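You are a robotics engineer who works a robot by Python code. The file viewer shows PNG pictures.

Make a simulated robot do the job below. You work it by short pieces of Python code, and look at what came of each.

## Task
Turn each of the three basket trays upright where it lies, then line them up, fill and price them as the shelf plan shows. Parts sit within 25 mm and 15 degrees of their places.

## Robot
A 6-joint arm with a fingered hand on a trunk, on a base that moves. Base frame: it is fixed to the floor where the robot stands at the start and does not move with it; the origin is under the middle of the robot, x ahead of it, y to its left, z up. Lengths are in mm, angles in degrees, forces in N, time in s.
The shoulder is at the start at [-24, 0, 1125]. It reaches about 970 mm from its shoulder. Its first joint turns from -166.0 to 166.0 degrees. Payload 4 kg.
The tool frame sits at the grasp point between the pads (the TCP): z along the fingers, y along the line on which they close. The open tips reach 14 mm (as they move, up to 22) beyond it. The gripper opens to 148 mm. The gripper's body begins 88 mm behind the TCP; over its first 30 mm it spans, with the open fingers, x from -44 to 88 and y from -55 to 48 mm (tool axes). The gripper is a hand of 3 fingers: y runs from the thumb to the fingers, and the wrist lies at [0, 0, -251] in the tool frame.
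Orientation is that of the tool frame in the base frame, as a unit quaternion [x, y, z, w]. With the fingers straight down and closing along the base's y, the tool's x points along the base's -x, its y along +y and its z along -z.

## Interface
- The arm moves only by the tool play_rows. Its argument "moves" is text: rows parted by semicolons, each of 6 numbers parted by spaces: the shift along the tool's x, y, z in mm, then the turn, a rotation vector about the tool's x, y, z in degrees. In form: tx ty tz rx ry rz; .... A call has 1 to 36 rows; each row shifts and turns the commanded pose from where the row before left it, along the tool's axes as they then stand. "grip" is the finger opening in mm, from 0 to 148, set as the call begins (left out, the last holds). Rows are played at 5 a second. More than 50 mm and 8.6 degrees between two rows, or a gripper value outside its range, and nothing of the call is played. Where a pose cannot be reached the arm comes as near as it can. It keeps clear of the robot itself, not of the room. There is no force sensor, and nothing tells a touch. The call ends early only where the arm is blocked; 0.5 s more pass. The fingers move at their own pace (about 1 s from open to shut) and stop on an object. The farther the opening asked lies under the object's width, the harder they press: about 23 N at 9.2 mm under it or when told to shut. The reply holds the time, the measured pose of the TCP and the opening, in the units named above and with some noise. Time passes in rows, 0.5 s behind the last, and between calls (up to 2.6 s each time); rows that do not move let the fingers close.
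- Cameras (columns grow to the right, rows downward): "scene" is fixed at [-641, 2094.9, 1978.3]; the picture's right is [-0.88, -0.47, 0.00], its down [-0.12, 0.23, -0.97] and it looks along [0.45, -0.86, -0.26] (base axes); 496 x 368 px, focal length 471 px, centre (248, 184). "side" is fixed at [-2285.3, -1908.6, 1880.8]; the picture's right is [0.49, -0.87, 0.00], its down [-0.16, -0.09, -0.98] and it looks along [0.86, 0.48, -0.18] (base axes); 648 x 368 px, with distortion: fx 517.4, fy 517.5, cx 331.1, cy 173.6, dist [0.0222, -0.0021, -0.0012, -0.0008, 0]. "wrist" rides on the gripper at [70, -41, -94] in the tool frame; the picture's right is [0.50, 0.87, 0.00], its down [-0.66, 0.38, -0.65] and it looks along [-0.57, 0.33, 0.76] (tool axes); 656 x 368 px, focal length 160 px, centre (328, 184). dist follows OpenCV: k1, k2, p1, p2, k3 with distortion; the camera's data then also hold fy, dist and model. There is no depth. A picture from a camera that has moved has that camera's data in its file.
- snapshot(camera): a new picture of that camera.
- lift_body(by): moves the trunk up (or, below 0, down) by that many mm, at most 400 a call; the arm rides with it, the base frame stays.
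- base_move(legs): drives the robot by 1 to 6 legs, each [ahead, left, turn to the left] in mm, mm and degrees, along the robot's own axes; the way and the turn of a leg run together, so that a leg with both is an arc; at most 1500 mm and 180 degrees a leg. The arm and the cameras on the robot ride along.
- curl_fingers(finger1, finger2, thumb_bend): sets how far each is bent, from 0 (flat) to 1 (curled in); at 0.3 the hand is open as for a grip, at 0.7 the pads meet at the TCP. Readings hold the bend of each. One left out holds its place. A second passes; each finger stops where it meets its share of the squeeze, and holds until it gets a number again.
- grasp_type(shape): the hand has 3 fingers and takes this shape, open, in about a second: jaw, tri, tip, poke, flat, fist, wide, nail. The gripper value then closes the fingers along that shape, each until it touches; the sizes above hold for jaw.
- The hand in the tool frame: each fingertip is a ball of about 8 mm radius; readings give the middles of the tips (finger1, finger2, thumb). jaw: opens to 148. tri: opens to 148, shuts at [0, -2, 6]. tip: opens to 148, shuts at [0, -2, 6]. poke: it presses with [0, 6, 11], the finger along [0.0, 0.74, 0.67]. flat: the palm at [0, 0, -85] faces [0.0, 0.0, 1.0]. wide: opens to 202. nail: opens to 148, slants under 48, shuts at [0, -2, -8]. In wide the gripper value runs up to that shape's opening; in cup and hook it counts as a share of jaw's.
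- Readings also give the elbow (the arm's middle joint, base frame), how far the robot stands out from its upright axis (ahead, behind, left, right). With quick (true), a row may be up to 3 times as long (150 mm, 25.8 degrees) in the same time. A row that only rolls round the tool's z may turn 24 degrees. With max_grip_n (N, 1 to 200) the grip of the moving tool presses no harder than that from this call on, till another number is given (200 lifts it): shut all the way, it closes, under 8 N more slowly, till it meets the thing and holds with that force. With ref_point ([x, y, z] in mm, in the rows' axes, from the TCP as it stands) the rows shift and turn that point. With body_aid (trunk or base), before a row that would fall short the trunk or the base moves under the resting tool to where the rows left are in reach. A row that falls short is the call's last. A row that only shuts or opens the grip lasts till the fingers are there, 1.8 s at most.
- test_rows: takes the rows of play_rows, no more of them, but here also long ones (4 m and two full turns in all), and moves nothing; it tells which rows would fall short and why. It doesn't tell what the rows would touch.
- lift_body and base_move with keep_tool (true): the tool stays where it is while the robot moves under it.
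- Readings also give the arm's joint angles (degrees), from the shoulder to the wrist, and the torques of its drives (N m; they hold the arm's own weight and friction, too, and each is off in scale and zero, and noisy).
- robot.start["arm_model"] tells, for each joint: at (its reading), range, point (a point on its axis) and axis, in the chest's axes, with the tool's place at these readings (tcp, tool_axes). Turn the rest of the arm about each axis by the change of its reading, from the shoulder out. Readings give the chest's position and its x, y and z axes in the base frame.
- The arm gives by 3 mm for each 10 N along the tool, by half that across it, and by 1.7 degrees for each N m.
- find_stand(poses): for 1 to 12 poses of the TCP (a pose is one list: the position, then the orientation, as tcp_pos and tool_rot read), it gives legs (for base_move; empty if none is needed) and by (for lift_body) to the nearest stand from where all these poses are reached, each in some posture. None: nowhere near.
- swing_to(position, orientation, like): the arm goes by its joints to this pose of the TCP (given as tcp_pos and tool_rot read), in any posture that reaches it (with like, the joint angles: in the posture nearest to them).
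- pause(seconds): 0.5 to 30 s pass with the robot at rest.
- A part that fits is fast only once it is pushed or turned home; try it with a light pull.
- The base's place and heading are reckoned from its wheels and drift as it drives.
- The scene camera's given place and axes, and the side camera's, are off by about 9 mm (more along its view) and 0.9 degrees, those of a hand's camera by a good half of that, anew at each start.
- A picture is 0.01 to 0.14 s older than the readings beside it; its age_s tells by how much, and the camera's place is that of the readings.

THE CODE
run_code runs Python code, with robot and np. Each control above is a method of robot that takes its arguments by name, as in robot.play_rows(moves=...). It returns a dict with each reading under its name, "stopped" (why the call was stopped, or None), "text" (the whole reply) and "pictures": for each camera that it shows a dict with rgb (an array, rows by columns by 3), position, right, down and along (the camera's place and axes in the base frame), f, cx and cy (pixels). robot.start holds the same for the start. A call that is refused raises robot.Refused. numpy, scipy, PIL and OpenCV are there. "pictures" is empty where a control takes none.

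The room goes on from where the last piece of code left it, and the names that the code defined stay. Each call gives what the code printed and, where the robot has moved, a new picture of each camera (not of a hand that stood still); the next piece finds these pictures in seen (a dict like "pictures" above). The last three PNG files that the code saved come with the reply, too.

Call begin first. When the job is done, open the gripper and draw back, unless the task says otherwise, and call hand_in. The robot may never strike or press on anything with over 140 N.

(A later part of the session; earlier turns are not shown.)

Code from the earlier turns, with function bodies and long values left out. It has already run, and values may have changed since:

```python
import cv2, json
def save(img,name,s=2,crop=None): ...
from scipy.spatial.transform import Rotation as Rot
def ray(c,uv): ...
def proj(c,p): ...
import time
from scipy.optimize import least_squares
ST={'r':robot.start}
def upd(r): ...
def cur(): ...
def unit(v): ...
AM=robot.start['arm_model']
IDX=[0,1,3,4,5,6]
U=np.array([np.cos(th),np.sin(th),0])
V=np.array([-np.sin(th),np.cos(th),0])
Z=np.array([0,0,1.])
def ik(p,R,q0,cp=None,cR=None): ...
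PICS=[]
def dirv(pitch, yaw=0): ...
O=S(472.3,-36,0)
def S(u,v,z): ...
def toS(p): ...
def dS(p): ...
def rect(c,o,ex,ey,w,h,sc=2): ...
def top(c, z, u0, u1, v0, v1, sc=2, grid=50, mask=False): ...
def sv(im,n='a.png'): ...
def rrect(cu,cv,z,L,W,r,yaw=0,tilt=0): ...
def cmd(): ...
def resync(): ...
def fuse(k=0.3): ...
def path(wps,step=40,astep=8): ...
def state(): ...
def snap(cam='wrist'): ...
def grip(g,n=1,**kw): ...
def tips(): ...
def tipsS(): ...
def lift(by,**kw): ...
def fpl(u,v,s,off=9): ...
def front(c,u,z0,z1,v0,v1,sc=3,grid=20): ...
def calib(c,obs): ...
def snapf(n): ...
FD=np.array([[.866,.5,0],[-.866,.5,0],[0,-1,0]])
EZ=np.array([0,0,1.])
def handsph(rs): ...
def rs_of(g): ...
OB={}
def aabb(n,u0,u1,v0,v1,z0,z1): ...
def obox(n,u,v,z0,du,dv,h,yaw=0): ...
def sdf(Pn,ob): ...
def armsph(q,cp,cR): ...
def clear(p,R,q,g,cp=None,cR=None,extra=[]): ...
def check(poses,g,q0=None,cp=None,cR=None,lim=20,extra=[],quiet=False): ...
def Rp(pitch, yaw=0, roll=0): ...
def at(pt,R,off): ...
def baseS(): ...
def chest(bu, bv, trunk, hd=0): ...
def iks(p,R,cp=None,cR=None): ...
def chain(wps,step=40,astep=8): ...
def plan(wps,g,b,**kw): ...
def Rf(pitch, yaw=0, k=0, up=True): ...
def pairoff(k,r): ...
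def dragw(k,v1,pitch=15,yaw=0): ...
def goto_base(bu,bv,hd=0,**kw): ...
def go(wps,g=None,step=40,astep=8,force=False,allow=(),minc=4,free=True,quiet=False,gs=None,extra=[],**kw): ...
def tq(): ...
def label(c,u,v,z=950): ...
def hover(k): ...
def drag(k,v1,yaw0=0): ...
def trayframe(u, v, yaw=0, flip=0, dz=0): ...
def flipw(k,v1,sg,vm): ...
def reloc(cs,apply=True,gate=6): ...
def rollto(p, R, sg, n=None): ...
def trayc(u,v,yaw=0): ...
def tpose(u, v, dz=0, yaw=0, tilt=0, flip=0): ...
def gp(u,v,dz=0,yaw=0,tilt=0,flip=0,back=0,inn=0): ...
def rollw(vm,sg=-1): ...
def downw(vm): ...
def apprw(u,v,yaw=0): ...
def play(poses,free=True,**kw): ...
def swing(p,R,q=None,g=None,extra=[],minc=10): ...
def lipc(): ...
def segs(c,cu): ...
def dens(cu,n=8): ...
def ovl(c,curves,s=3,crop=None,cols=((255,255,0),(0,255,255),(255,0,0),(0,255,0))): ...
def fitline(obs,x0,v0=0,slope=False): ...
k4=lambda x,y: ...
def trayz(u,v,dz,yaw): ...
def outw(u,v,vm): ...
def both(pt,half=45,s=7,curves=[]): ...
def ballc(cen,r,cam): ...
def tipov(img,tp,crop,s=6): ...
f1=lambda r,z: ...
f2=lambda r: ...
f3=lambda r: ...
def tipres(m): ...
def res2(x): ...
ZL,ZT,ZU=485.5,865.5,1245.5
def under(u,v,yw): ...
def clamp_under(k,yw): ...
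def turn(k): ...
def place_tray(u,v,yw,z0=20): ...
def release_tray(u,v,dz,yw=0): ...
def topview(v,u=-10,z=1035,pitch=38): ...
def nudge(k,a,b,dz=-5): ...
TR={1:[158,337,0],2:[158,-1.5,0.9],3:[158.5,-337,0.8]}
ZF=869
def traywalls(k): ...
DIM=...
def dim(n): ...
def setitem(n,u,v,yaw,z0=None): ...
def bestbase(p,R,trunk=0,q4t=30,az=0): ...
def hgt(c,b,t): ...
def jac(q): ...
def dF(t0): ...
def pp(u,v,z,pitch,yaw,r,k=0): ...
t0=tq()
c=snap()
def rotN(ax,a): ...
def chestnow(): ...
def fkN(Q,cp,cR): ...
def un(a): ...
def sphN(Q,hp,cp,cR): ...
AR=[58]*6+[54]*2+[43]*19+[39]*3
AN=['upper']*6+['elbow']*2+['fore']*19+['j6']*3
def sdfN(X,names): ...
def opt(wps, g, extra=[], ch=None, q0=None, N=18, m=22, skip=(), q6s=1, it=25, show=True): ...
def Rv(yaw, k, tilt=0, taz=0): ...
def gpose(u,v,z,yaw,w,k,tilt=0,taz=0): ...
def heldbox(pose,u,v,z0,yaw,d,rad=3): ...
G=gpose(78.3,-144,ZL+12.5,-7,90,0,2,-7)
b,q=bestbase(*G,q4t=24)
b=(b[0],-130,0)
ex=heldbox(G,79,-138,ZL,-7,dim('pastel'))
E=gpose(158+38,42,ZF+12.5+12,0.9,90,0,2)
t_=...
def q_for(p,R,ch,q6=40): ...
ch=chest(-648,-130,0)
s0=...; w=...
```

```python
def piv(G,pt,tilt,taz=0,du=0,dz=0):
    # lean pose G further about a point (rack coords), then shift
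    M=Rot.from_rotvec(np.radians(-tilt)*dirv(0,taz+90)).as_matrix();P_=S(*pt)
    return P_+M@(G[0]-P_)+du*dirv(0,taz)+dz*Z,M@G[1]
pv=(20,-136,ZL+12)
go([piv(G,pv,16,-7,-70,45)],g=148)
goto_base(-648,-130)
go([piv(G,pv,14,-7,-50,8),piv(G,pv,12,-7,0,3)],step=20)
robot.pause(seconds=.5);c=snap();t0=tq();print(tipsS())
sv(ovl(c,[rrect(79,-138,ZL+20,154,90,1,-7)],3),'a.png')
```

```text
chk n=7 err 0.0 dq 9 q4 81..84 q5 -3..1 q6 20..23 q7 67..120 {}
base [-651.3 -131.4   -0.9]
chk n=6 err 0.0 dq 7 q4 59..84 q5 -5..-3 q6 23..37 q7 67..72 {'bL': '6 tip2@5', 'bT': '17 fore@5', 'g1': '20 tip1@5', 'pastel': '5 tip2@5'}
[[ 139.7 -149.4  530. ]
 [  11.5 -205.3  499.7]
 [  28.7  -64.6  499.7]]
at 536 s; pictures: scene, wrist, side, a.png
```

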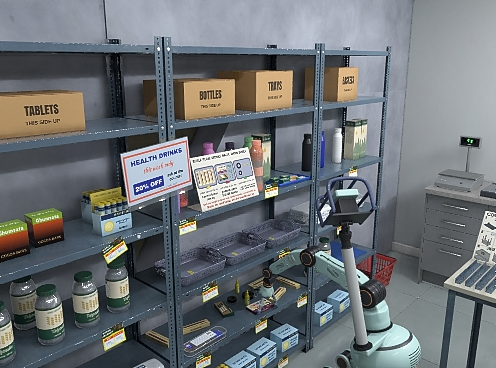

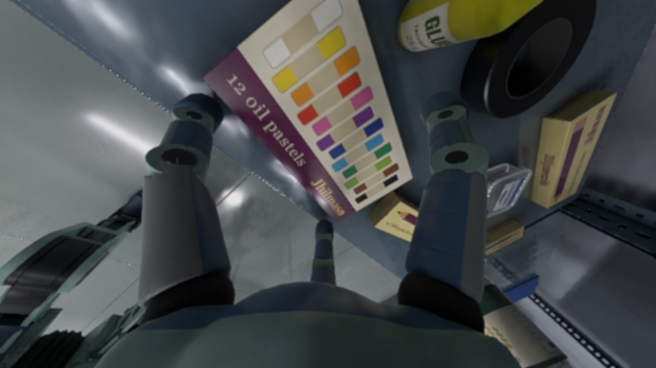

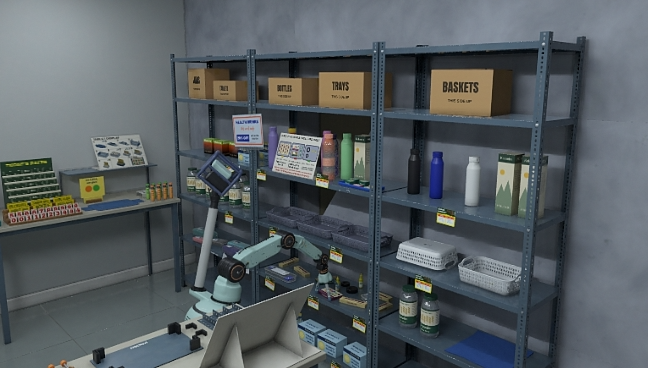

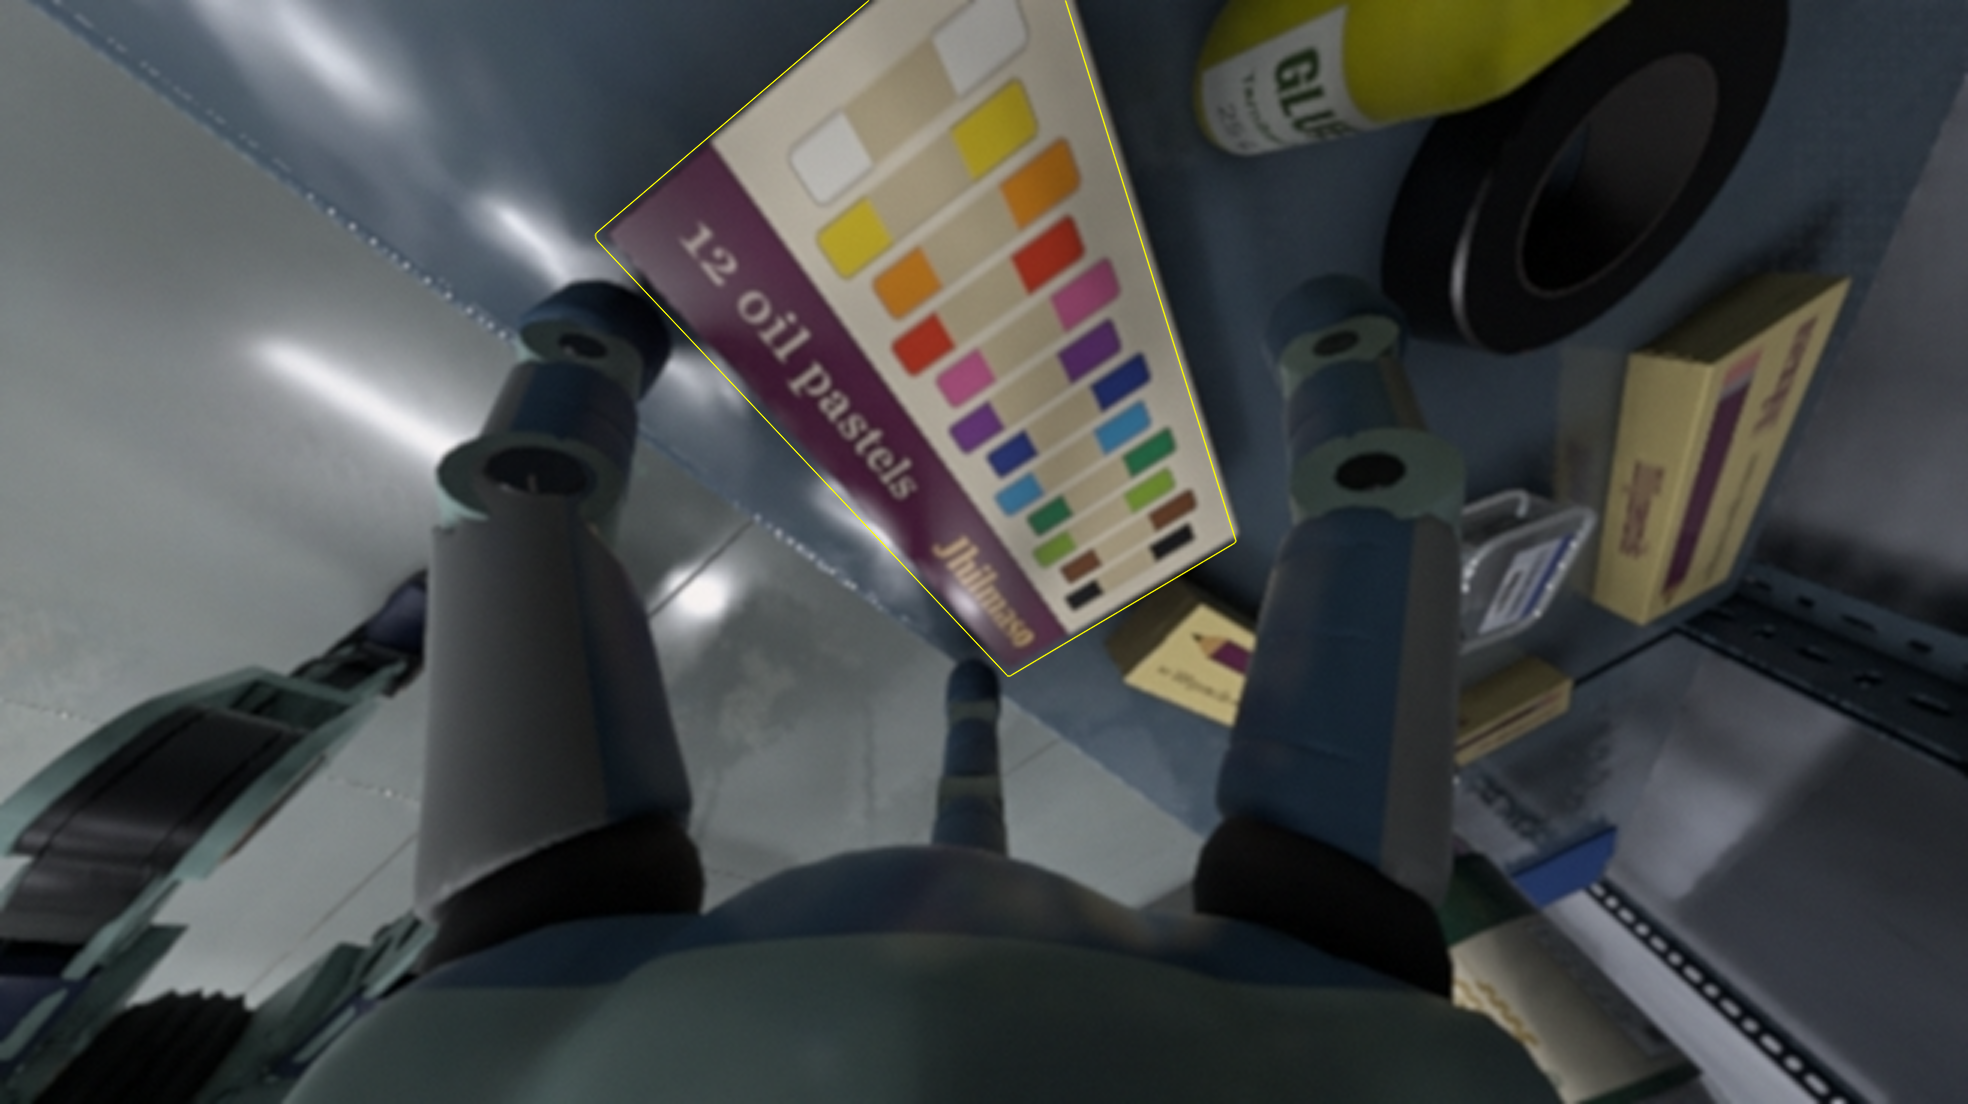

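```python
G=gpose(79.3,-141,ZL+13,-7,88,0,2,-7)
go([piv(G,pv,5,-7,0,1),G],step=10,astep=3,allow=('bL','pastel'),minc=4);print(tipsS(),dF(t0))
r=grip(100,3,max_grip_n=12);print(r['finger_gap'],tips(),tipsS(),dF(t0))
r=robot.pause(seconds=.5);upd(r);print(r['finger_gap'],r['bend'])
save(snap(),'a.png',2)
```

```text
chk n=5 err 0.0 dq 11 q4 24..59 q5 -3..-0 q6 37..67 q7 66..69 {'bL': '3 tip2@4', 'bT': '7 fore@2', 'g1': '15 tip1@4', 'pastel': '4 f2.2@4'}
[[ 144.2 -148.9  503.5]
 [  12.5 -204.7  498.4]
 [  29.3  -63.9  498.4]] [ 1.6 -0.5 -4.1]
114.5 [[ 61.   33.8   6.4]
 [-53.   25.4   6.9]
 [ -0.3 -61.9   7.3]] [[ 130.6 -146.5  502. ]
 [  22.4 -183.   497.6]
 [  37.2  -82.1  497.4]] [ 0.7  0.4 -2.6]
113.0 [0.37, 0.42, 0.4]
at 540 s; pictures: scene, wrist, side, a.png
```

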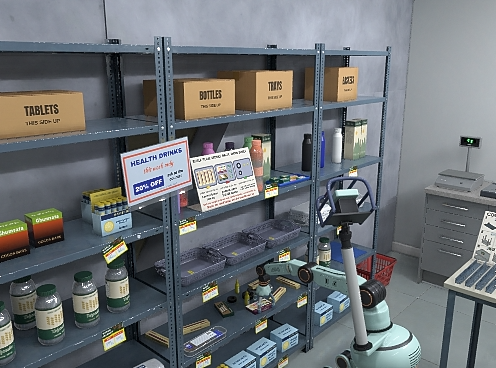

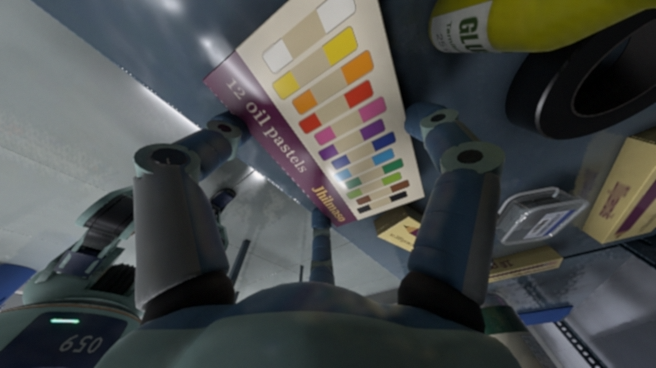

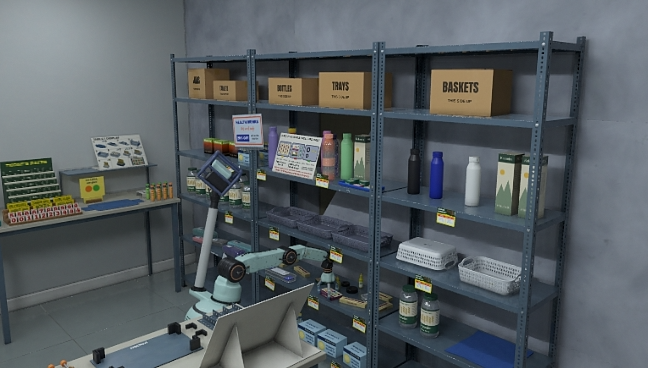

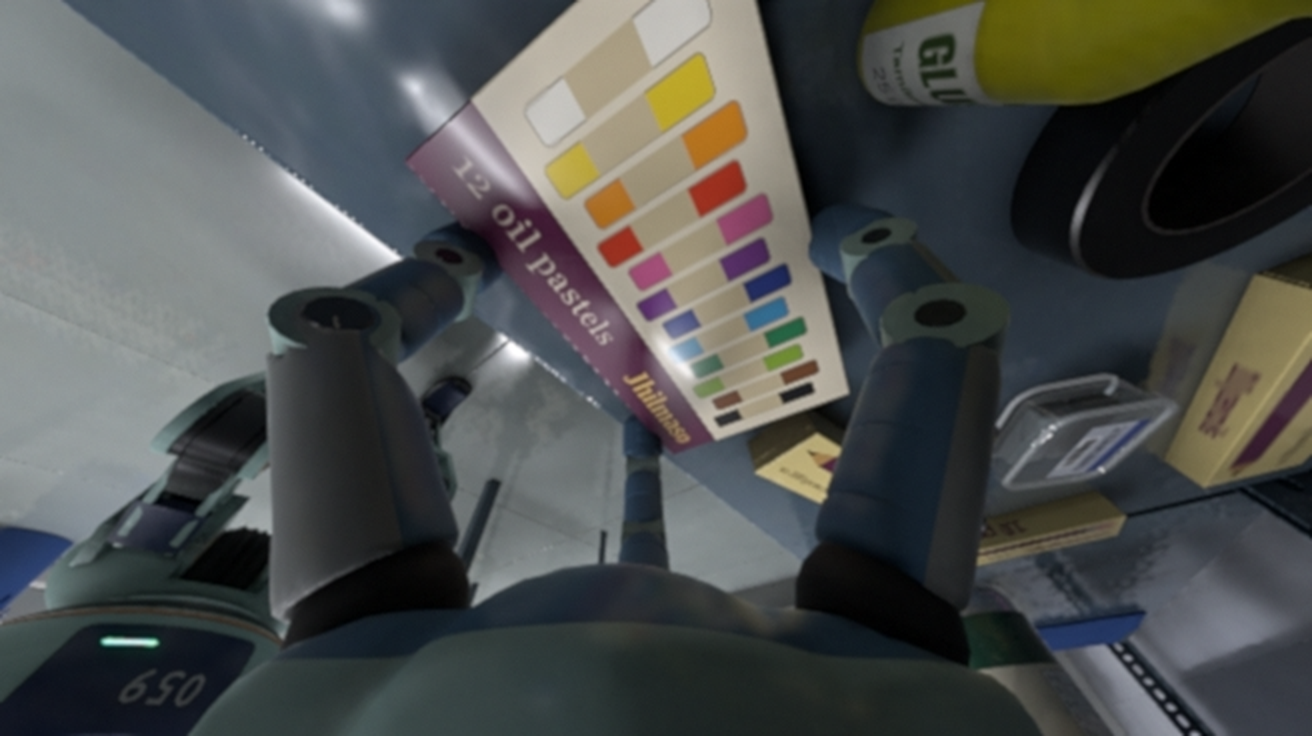

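```python
Gp=cur();OB.pop('pastel')
HELD={}
def hold(n,u,v,z0,yaw,pose=None):
    p,R=pose or cur();d=dim(n);HELD.clear()
    HELD.update(n=n,ex=heldbox((p,R),u,v,z0,yaw,d),c=R.T@(S(u,v,z0)-p),M=R.T@np.stack([dirv(0,yaw),dirv(0,yaw+90),Z],1));OB.pop(n,None)
def hpose(u,v,z0,yaw,tilt=0,taz=0,tilt2=0):
    # tool pose that puts the held thing's bottom centre at (u,v,z0)
    B=Rot.from_rotvec(np.radians(-tilt2)*dirv(0,taz+180)).as_matrix()@Rot.from_rotvec(np.radians(-tilt)*dirv(0,taz+90)).as_matrix()@np.stack([dirv(0,yaw),dirv(0,yaw+90),Z],1);R=B@HELD['M'].T
    return S(u,v,z0)-R@HELD['c'],R
def heldcurve(pose=None,top_=True):
    p,R=pose or cur();d=dim(HELD['n']);return np.array([p+R@(HELD['c']+HELD['M']@np.array([a*d[0]/2,b*d[1]/2,d[2]*top_])) for a,b in((1,1),(1,-1),(-1,-1),(-1,1),(1,1))])
DIM['pastel']=(87,153,20)
hold('pastel',80.5,-138,ZL,-8)
go([hpose(76,-138,ZL+3,-8),hpose(55,-138,ZL+6,-8,2)],step=8,extra=HELD['ex'],allow=('bL',));print(ST['r']['finger_gap'],tips())
go([hpose(10,-135,ZL+20,-5,6)],step=15,extra=HELD['ex'],allow=('bL',));upd(robot.pause(seconds=1));print(ST['r']['finger_gap'],tips())
c=snap();sv(ovl(c,[heldcurve()],2),'a.png')
```

```text
chk n=4 err 0.0 dq 8 q4 26..51 q5 -0..-0 q6 52..67 q7 67..67 {'bL': '3 held@0', 'bT': '4 fore@1'}
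110.1 [[ 61.1  32.7   4.9]
 [-52.4  24.5   6.4]
 [  0.3 -59.6   7.6]]
chk n=4 err 0.0 dq 7 q4 51..75 q5 -0..-0 q6 35..52 q7 64..67 {'bL': '7 held@0', 'bT': '12 fore@0'}
109.3 [[ 63.2  32.7   5.8]
 [-49.3  25.9   6.1]
 [  0.3 -59.6   7.6]]
at 543 s; pictures: scene, wrist, side, a.png
```

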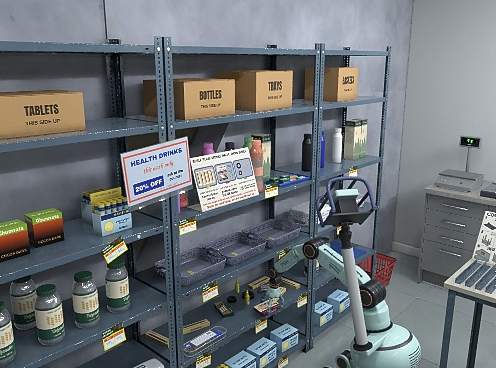

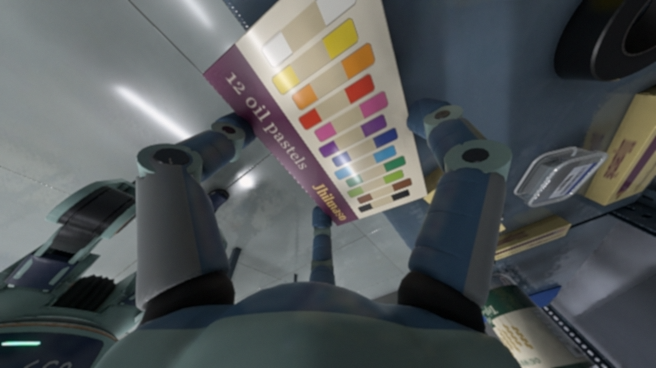

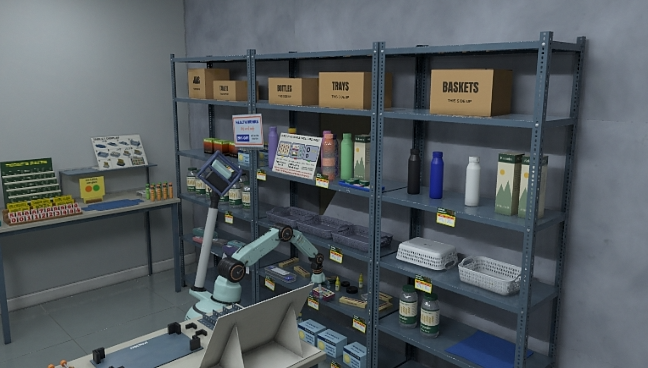

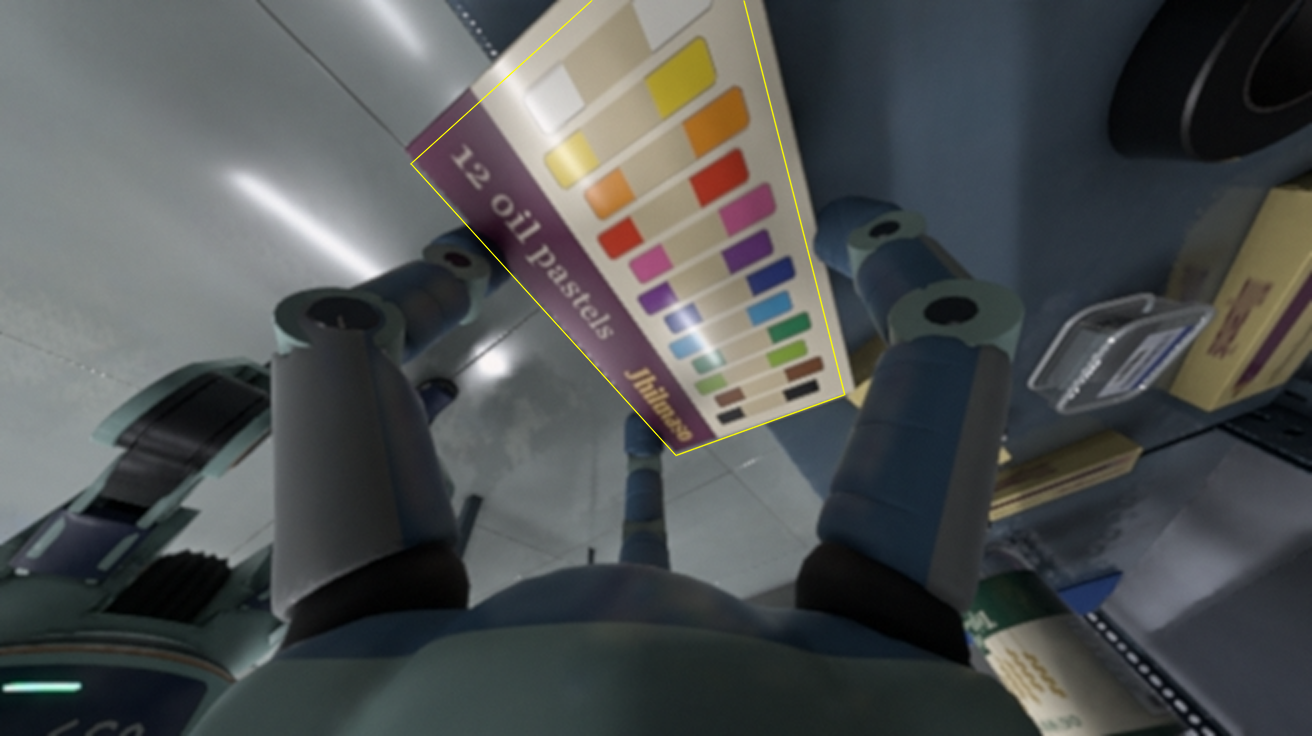

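```python
upd(robot.pause(seconds=4));print(ST['r']['finger_gap'],tips(),ST['r']['bend'])
c_=snap();sv(np.hstack([ovl(c,[heldcurve()],3,(180,0,460,260)),ovl(c_,[heldcurve()],3,(180,0,460,260))]),'a.png')
```

```text
110.7 [[ 62.   34.8   5.1]
 [-50.7  26.    7.4]
 [  0.3 -59.6   7.6]] [0.36, 0.43, 0.41]
at 547 s; pictures: scene, wrist, side, a.png
```

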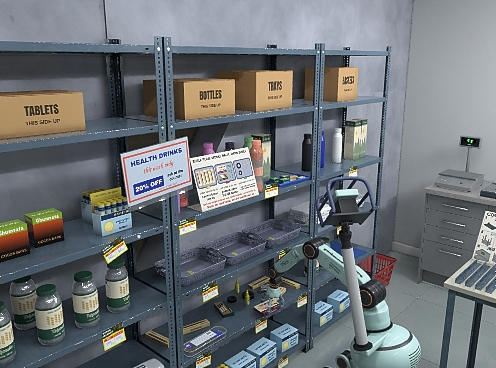

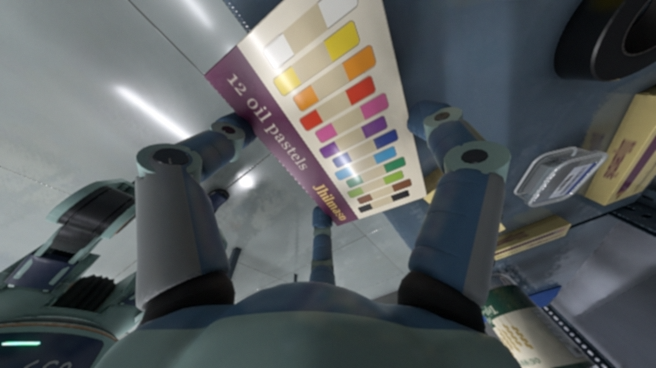

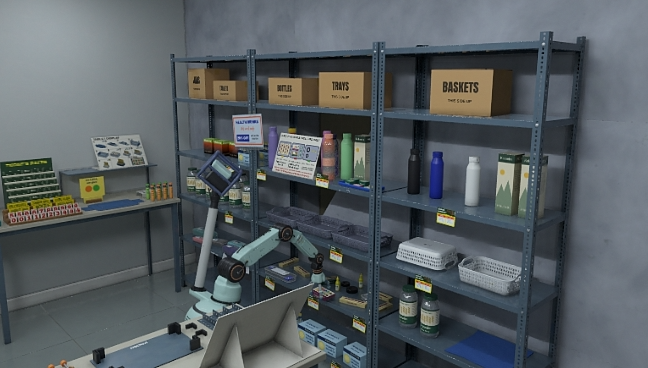

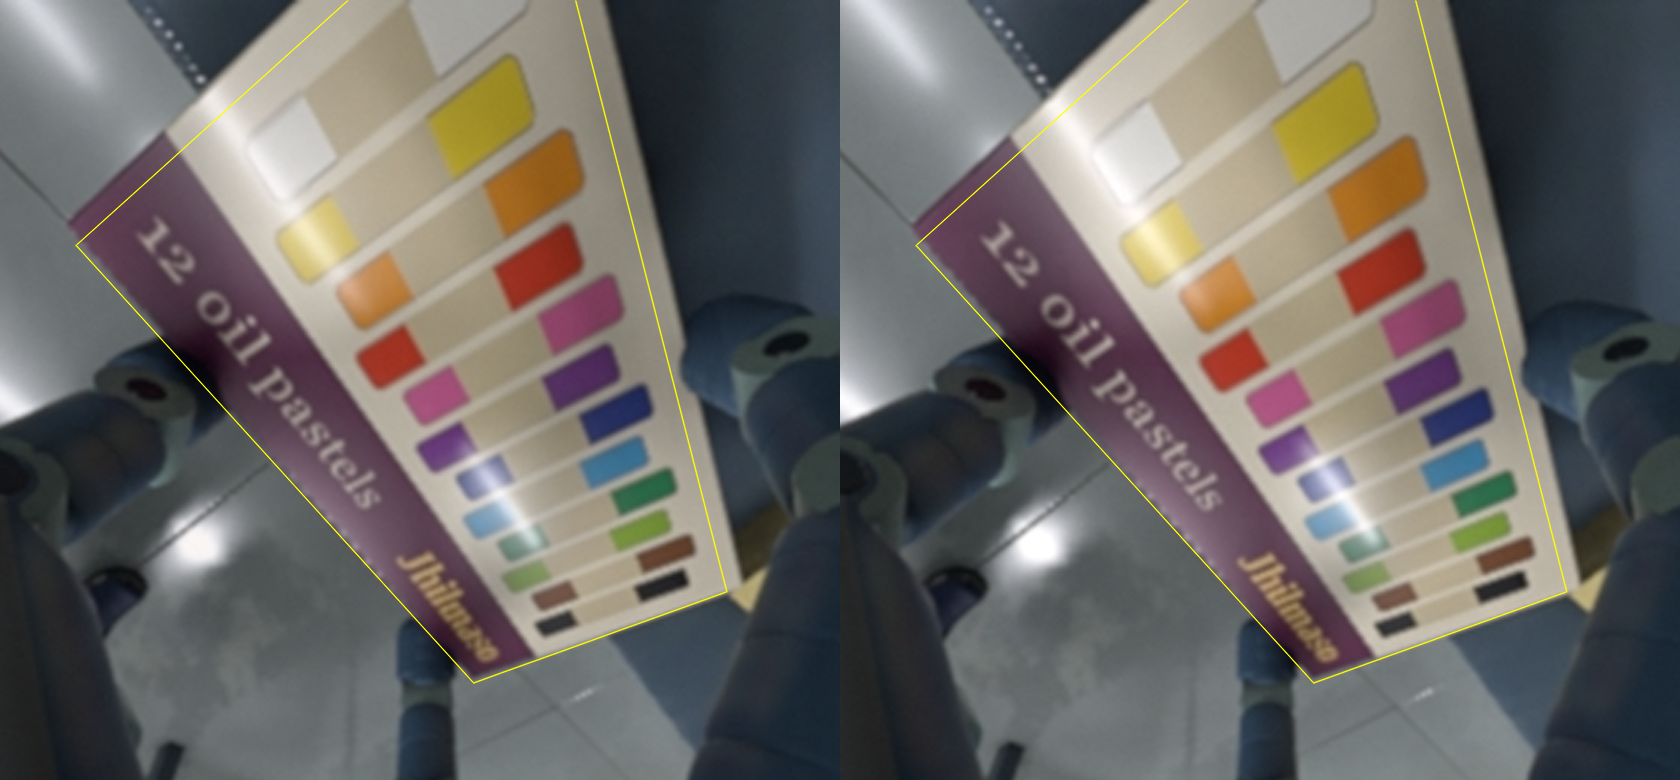

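```python
def camtool(c,pose):
    p,R=pose;d=dict(c);d['position']=R.T@(np.array(c['position'])-p)
    for k in('right','down','along'): d[k]=R.T@np.array(c[k])
    return d
CTOOL=camtool(c_,cur())
def slip(ca,cb,show=True):
    d=dim(HELD['n']);M=HELD['M'];o=HELD['c']+M[:,2]*d[2]
    cs=np.array([o+M@np.array([a*(d[0]/2-3),b*(d[1]/2-3),0]) for a,b in((1,1),(1,-1),(-1,-1),(-1,1))])
    mk=np.zeros(ca['rgb'].shape[:2],np.uint8);cv2.fillPoly(mk,[proj(CTOOL,cs).astype(np.int32)],255)
    ga,gb=[cv2.cvtColor(x['rgb'],cv2.COLOR_RGB2GRAY) for x in(ca,cb)]
    a=cv2.goodFeaturesToTrack(ga,120,0.03,4,mask=mk);b,st,_=cv2.calcOpticalFlowPyrLK(ga,gb,a,None,winSize=(13,13),maxLevel=2)
    a=a[st[:,0]>0,0];b=b[st[:,0]>0,0];X=[]
    for x in a:
        oo,dd=ray(CTOOL,x);X.append(M.T@(oo+dd*((o-oo)@M[:,2])/(dd@M[:,2])-o))
    X=np.array(X)
    f=lambda x:np.r_[(proj(CTOOL,o+(Rot.from_rotvec(np.radians(x[3:])).apply(X)+x[:3])@M.T)-b).ravel()/.2,x[3:]/3]
    s_=least_squares(f,np.zeros(6),loss='cauchy')
    if show: print('slip n',len(a),'shift',s_.x[:3].round(2),'turn',s_.x[3:].round(2))
    return s_.x
cG=PICS[-3];slip(cG,c);slip(c,c_);slip(cG,c_)
upd(robot.pause(seconds=4));c3=snap();slip(c_,c3);slip(cG,c3);print(ST['r']['finger_gap'],tips(),ST['r']['bend'])
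```

```text
slip n 117 shift [1.6 2.1 0.1] turn [-0.9 -0.9  0.3]
slip n 120 shift [-0.  -0.9 -0.2] turn [ 0.3  0.1 -0.3]
slip n 118 shift [ 1.6  1.2 -0.1] turn [-0.6 -0.7 -0.1]
slip n 120 shift [-0.1 -0.  -0.1] turn [-0.1  0.1  0. ]
slip n 118 shift [ 1.5  1.1 -0.2] turn [-0.6 -0.6 -0. ]
110.7 [[ 62.6  34.4   4.5]
 [-51.3  26.5   6.9]
 [  0.3 -59.6   7.6]] [0.36, 0.43, 0.4]
at 551 s; pictures: scene, wrist, side
```

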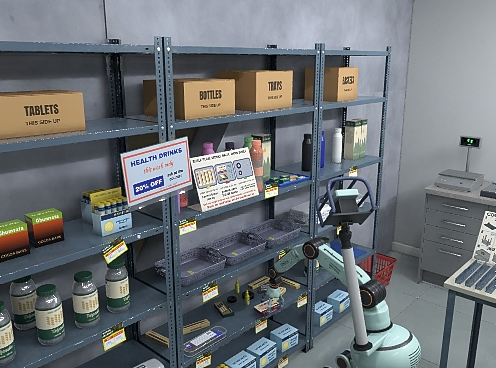

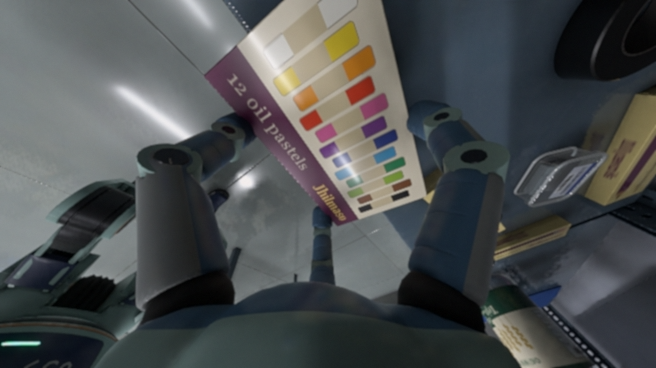

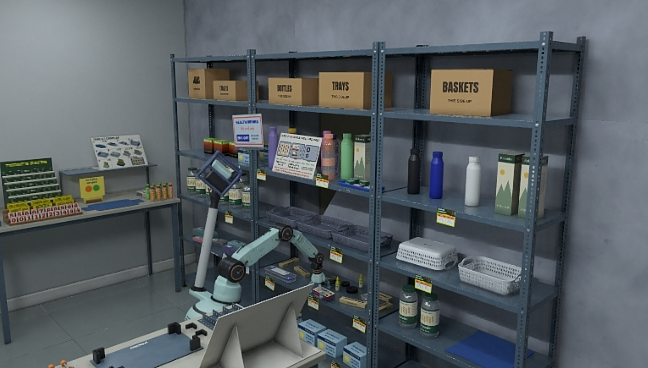

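```python
HELD['c']=HELD['c']+HELD['M']@np.array([1.5,1.1,0])
def rel(pose,bu,bv):
    b=baseS();return pose[0]+(b[0]-bu)*U+(b[1]-bv)*V,pose[1]
def rs(): return [np.hypot(*t[:2]) for t in tips()]
def goo(wps,g=None,m=22,N=16,skip=(),q6s=1,**kw):
    ex=HELD.get('ex',[]);w=opt([cmd()]+wps,g if g is not None else rs(),extra=ex,m=m,N=N,skip=skip,q6s=q6s)
    kw.setdefault('quiet',True);kw['allow']=tuple(kw.get('allow',()))+tuple(skip)
    return go(w,g=g,extra=ex,**kw)
def rimc(k):
    u,v,y=TR[k];return rrect(u,v,932.5,327,257,34,y)
def lipl(z): return np.array([S(0,-520,z),S(0,520,z)])
P1=rel(hpose(-60,45,995,0,35),-465,45)
go([hpose(-110,-130,ZL+70,0,10),hpose(-170,-130,760,0,15),P1],extra=HELD['ex'],step=35)
goto_base(-465,45);upd(robot.pause(seconds=.5));c=snap();slip(c3,c);state()
sv(ovl(c,[rimc(1),rimc(2),rimc(3),lipl(ZT)],3),'a.png')
```

```text
chk n=18 err 0.0 dq 11 q4 74..124 q5 -0..2 q6 16..45 q7 56..64 {}
base [-464.4   51.6   -1.2]
slip n 116 shift [-0.1  0.6  0.1] turn [-0.3 -0.5  0.5]
t 558.3 tcpS [-92.4  43.  996.9] z [0.6, -0.0, -0.8] y [0.41, -0.86, 0.31] gap 110.5 q [  1.5 -37.4 121.7   2.4  44.6  55.8] trunk -2.0
at 558 s; pictures: scene, wrist, side, a.png
```

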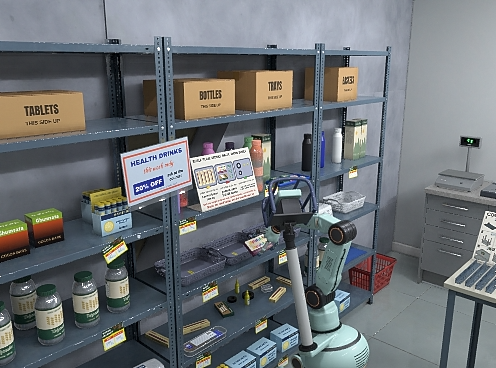

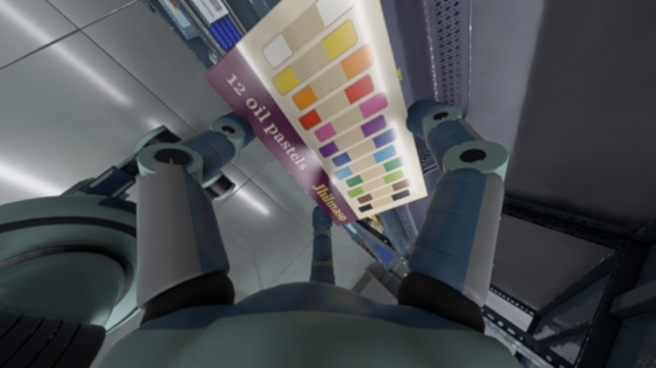

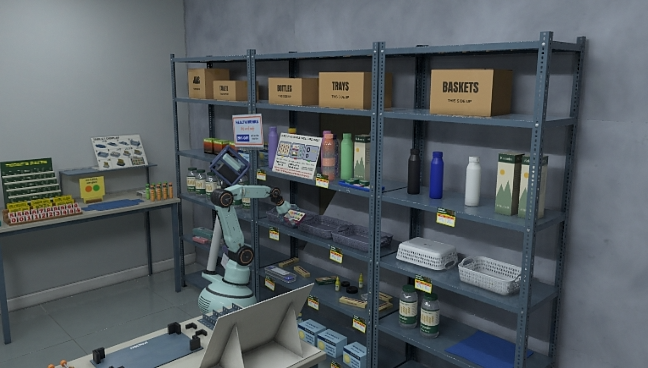

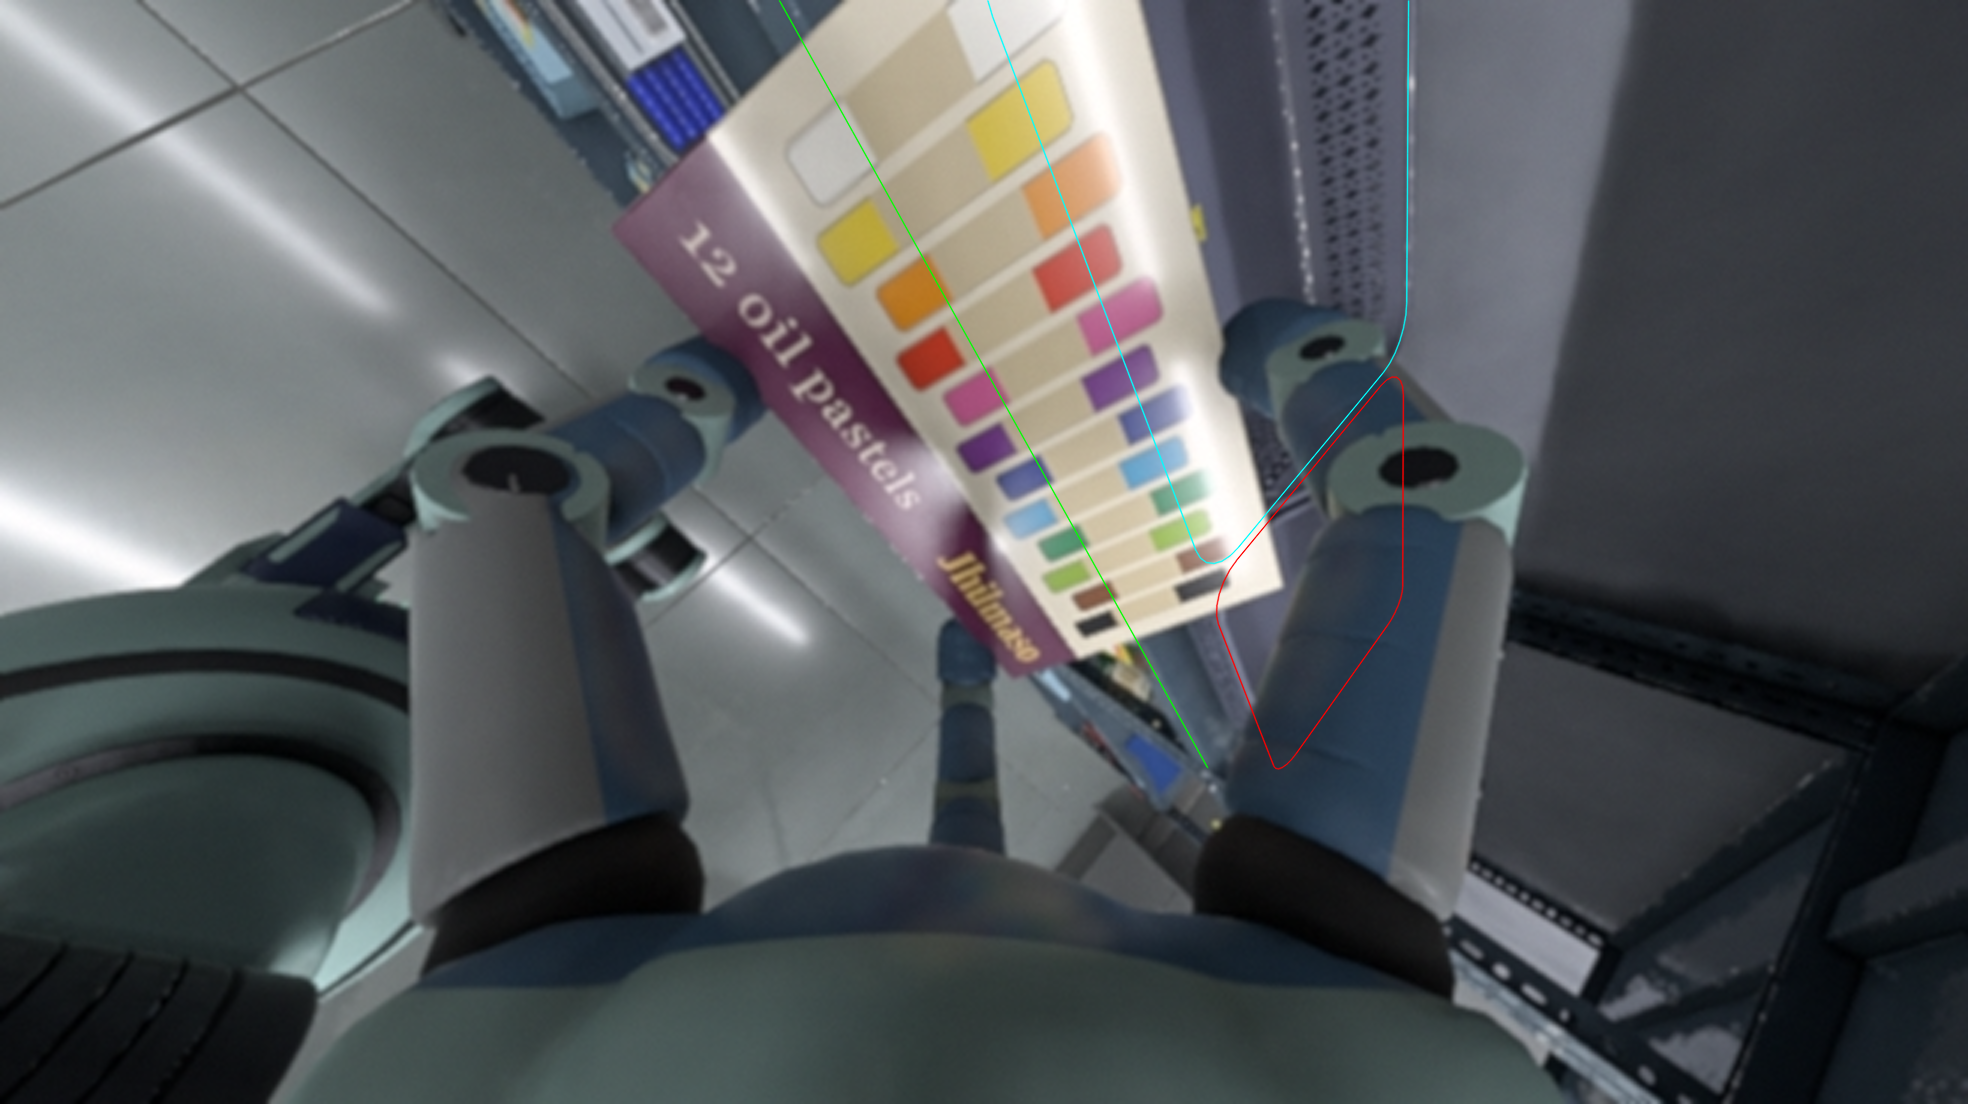

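```python
goo([hpose(150,45,975,0,42),hpose(190,48,ZF+14,0.9,3)],step=25,astep=5)
upd(robot.pause(seconds=.5));c=snap();slip(c3,c);state();t0=tq();print(tipsS())
sv(ovl(c,[rimc(1),rimc(2),rimc(3),heldcurve(),rrect(158,-1.5,ZF,271,200,20,.9)],3),'a.png')
```

```text
opt {'bT': '15 held@15.0', 'bU': '12 fore@13.5', 't2B1': '15 tip1@13.5'} q [ -0. -37.  46.   0.  40.  55.] [  6.  28. 122.   4.  86.  58.]
slip n 107 shift [0.4 0.6 0.1] turn [ 0.2 -0.8  0.9]
t 564.6 tcpS [168.3  43.2 903.7] z [0.09, 0.0, -1.0] y [0.52, -0.85, 0.05] gap 110.1 q [-0.2 27.9 46.4  0.2 86.3 57.6] trunk -2.0
[[239.8  46.7 905.9]
 [140.6  -5.2 894.2]
 [138.1  94.1 893.4]]
at 565 s; pictures: scene, wrist, side, a.png
```

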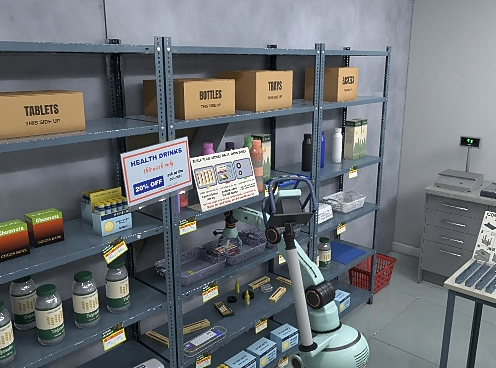

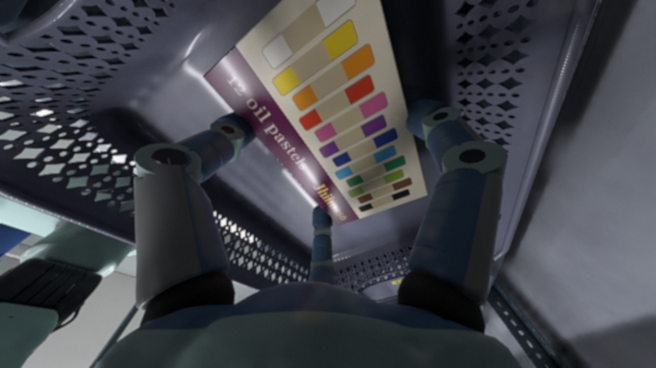

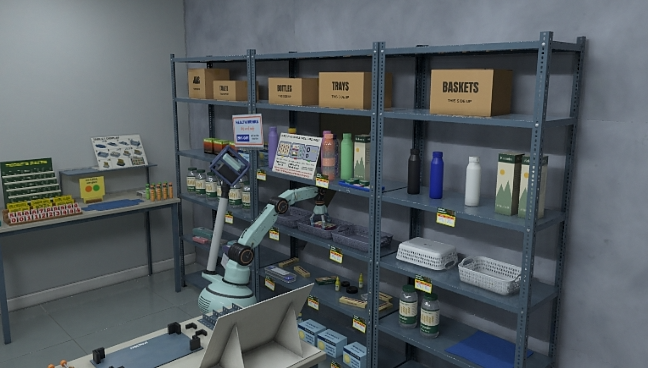

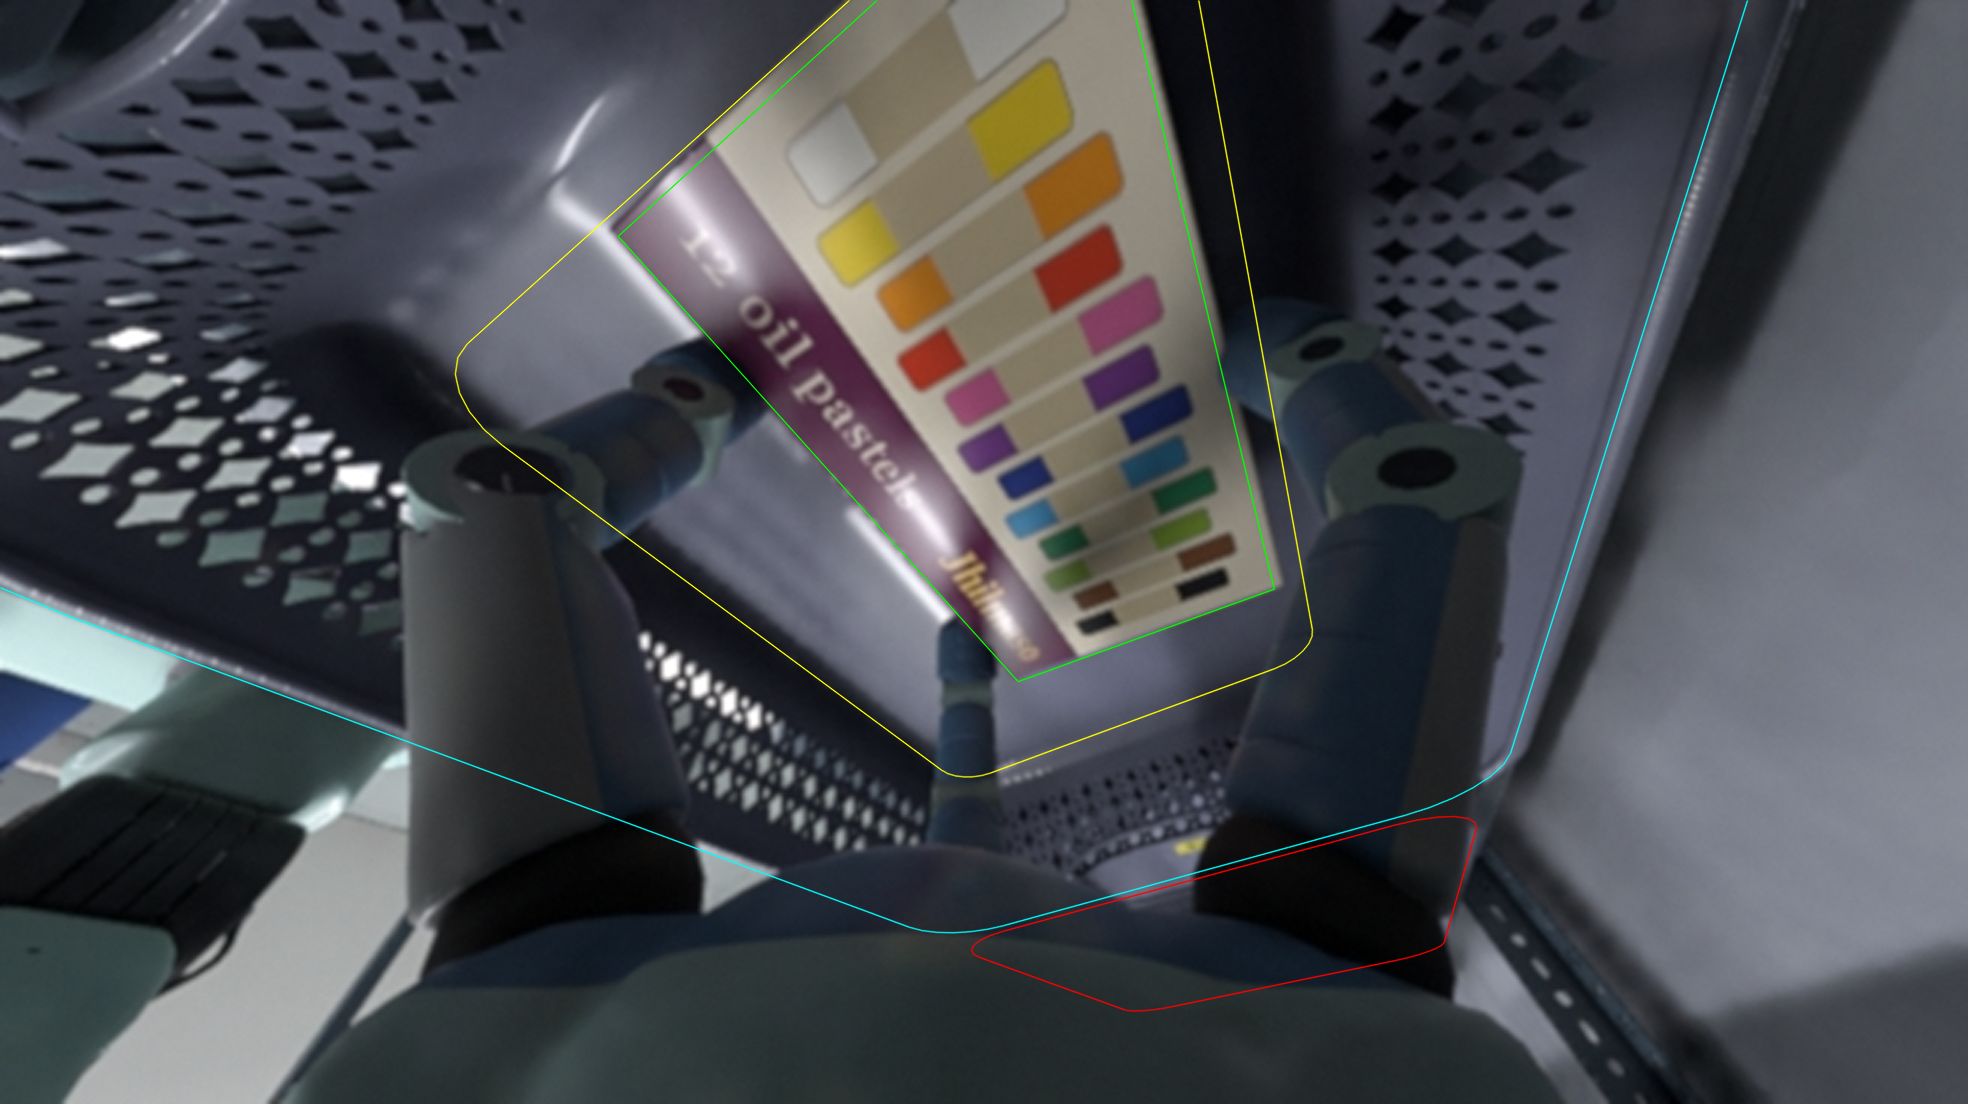

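```python
def touch(fp,z0,z1,thr=3.5,dz=1.5,allow=(),g=None,quiet=False):
    # lower along fp(z) until the drives show contact
    ex=HELD.get('ex',[]);al=tuple(allow)+('bT','bL','bU')[:2]
    go([fp(z0+2)],step=6,quiet=True,extra=ex,allow=al);go([fp(z0)],quiet=True,extra=ex,allow=al);t0=tq();log=[]
    for z in np.arange(z0-dz,z1-.01,-dz):
        go([fp(z)],quiet=True,extra=ex,free=False,allow=al);f=dF(t0)[2];log.append((round(z,1),round(f,1)))
        if f>thr: break
    if not quiet: print('touch',[(float(a),float(b)) for a,b in log])
    return z
z=touch(lambda z:hpose(201,48,z,0.9,0.5),ZF+4,ZF-5,allow=('t2B0','t2B1','t2B2'))
print(tipsS())
```

```text
touch [(871.5, 0.9), (870.0, 3.6)]
[[249.7  47.8 889.8]
 [149.9  -3.3 883.5]
 [148.2  94.  882.5]]
at 567 s; pictures: scene, wrist, side
```

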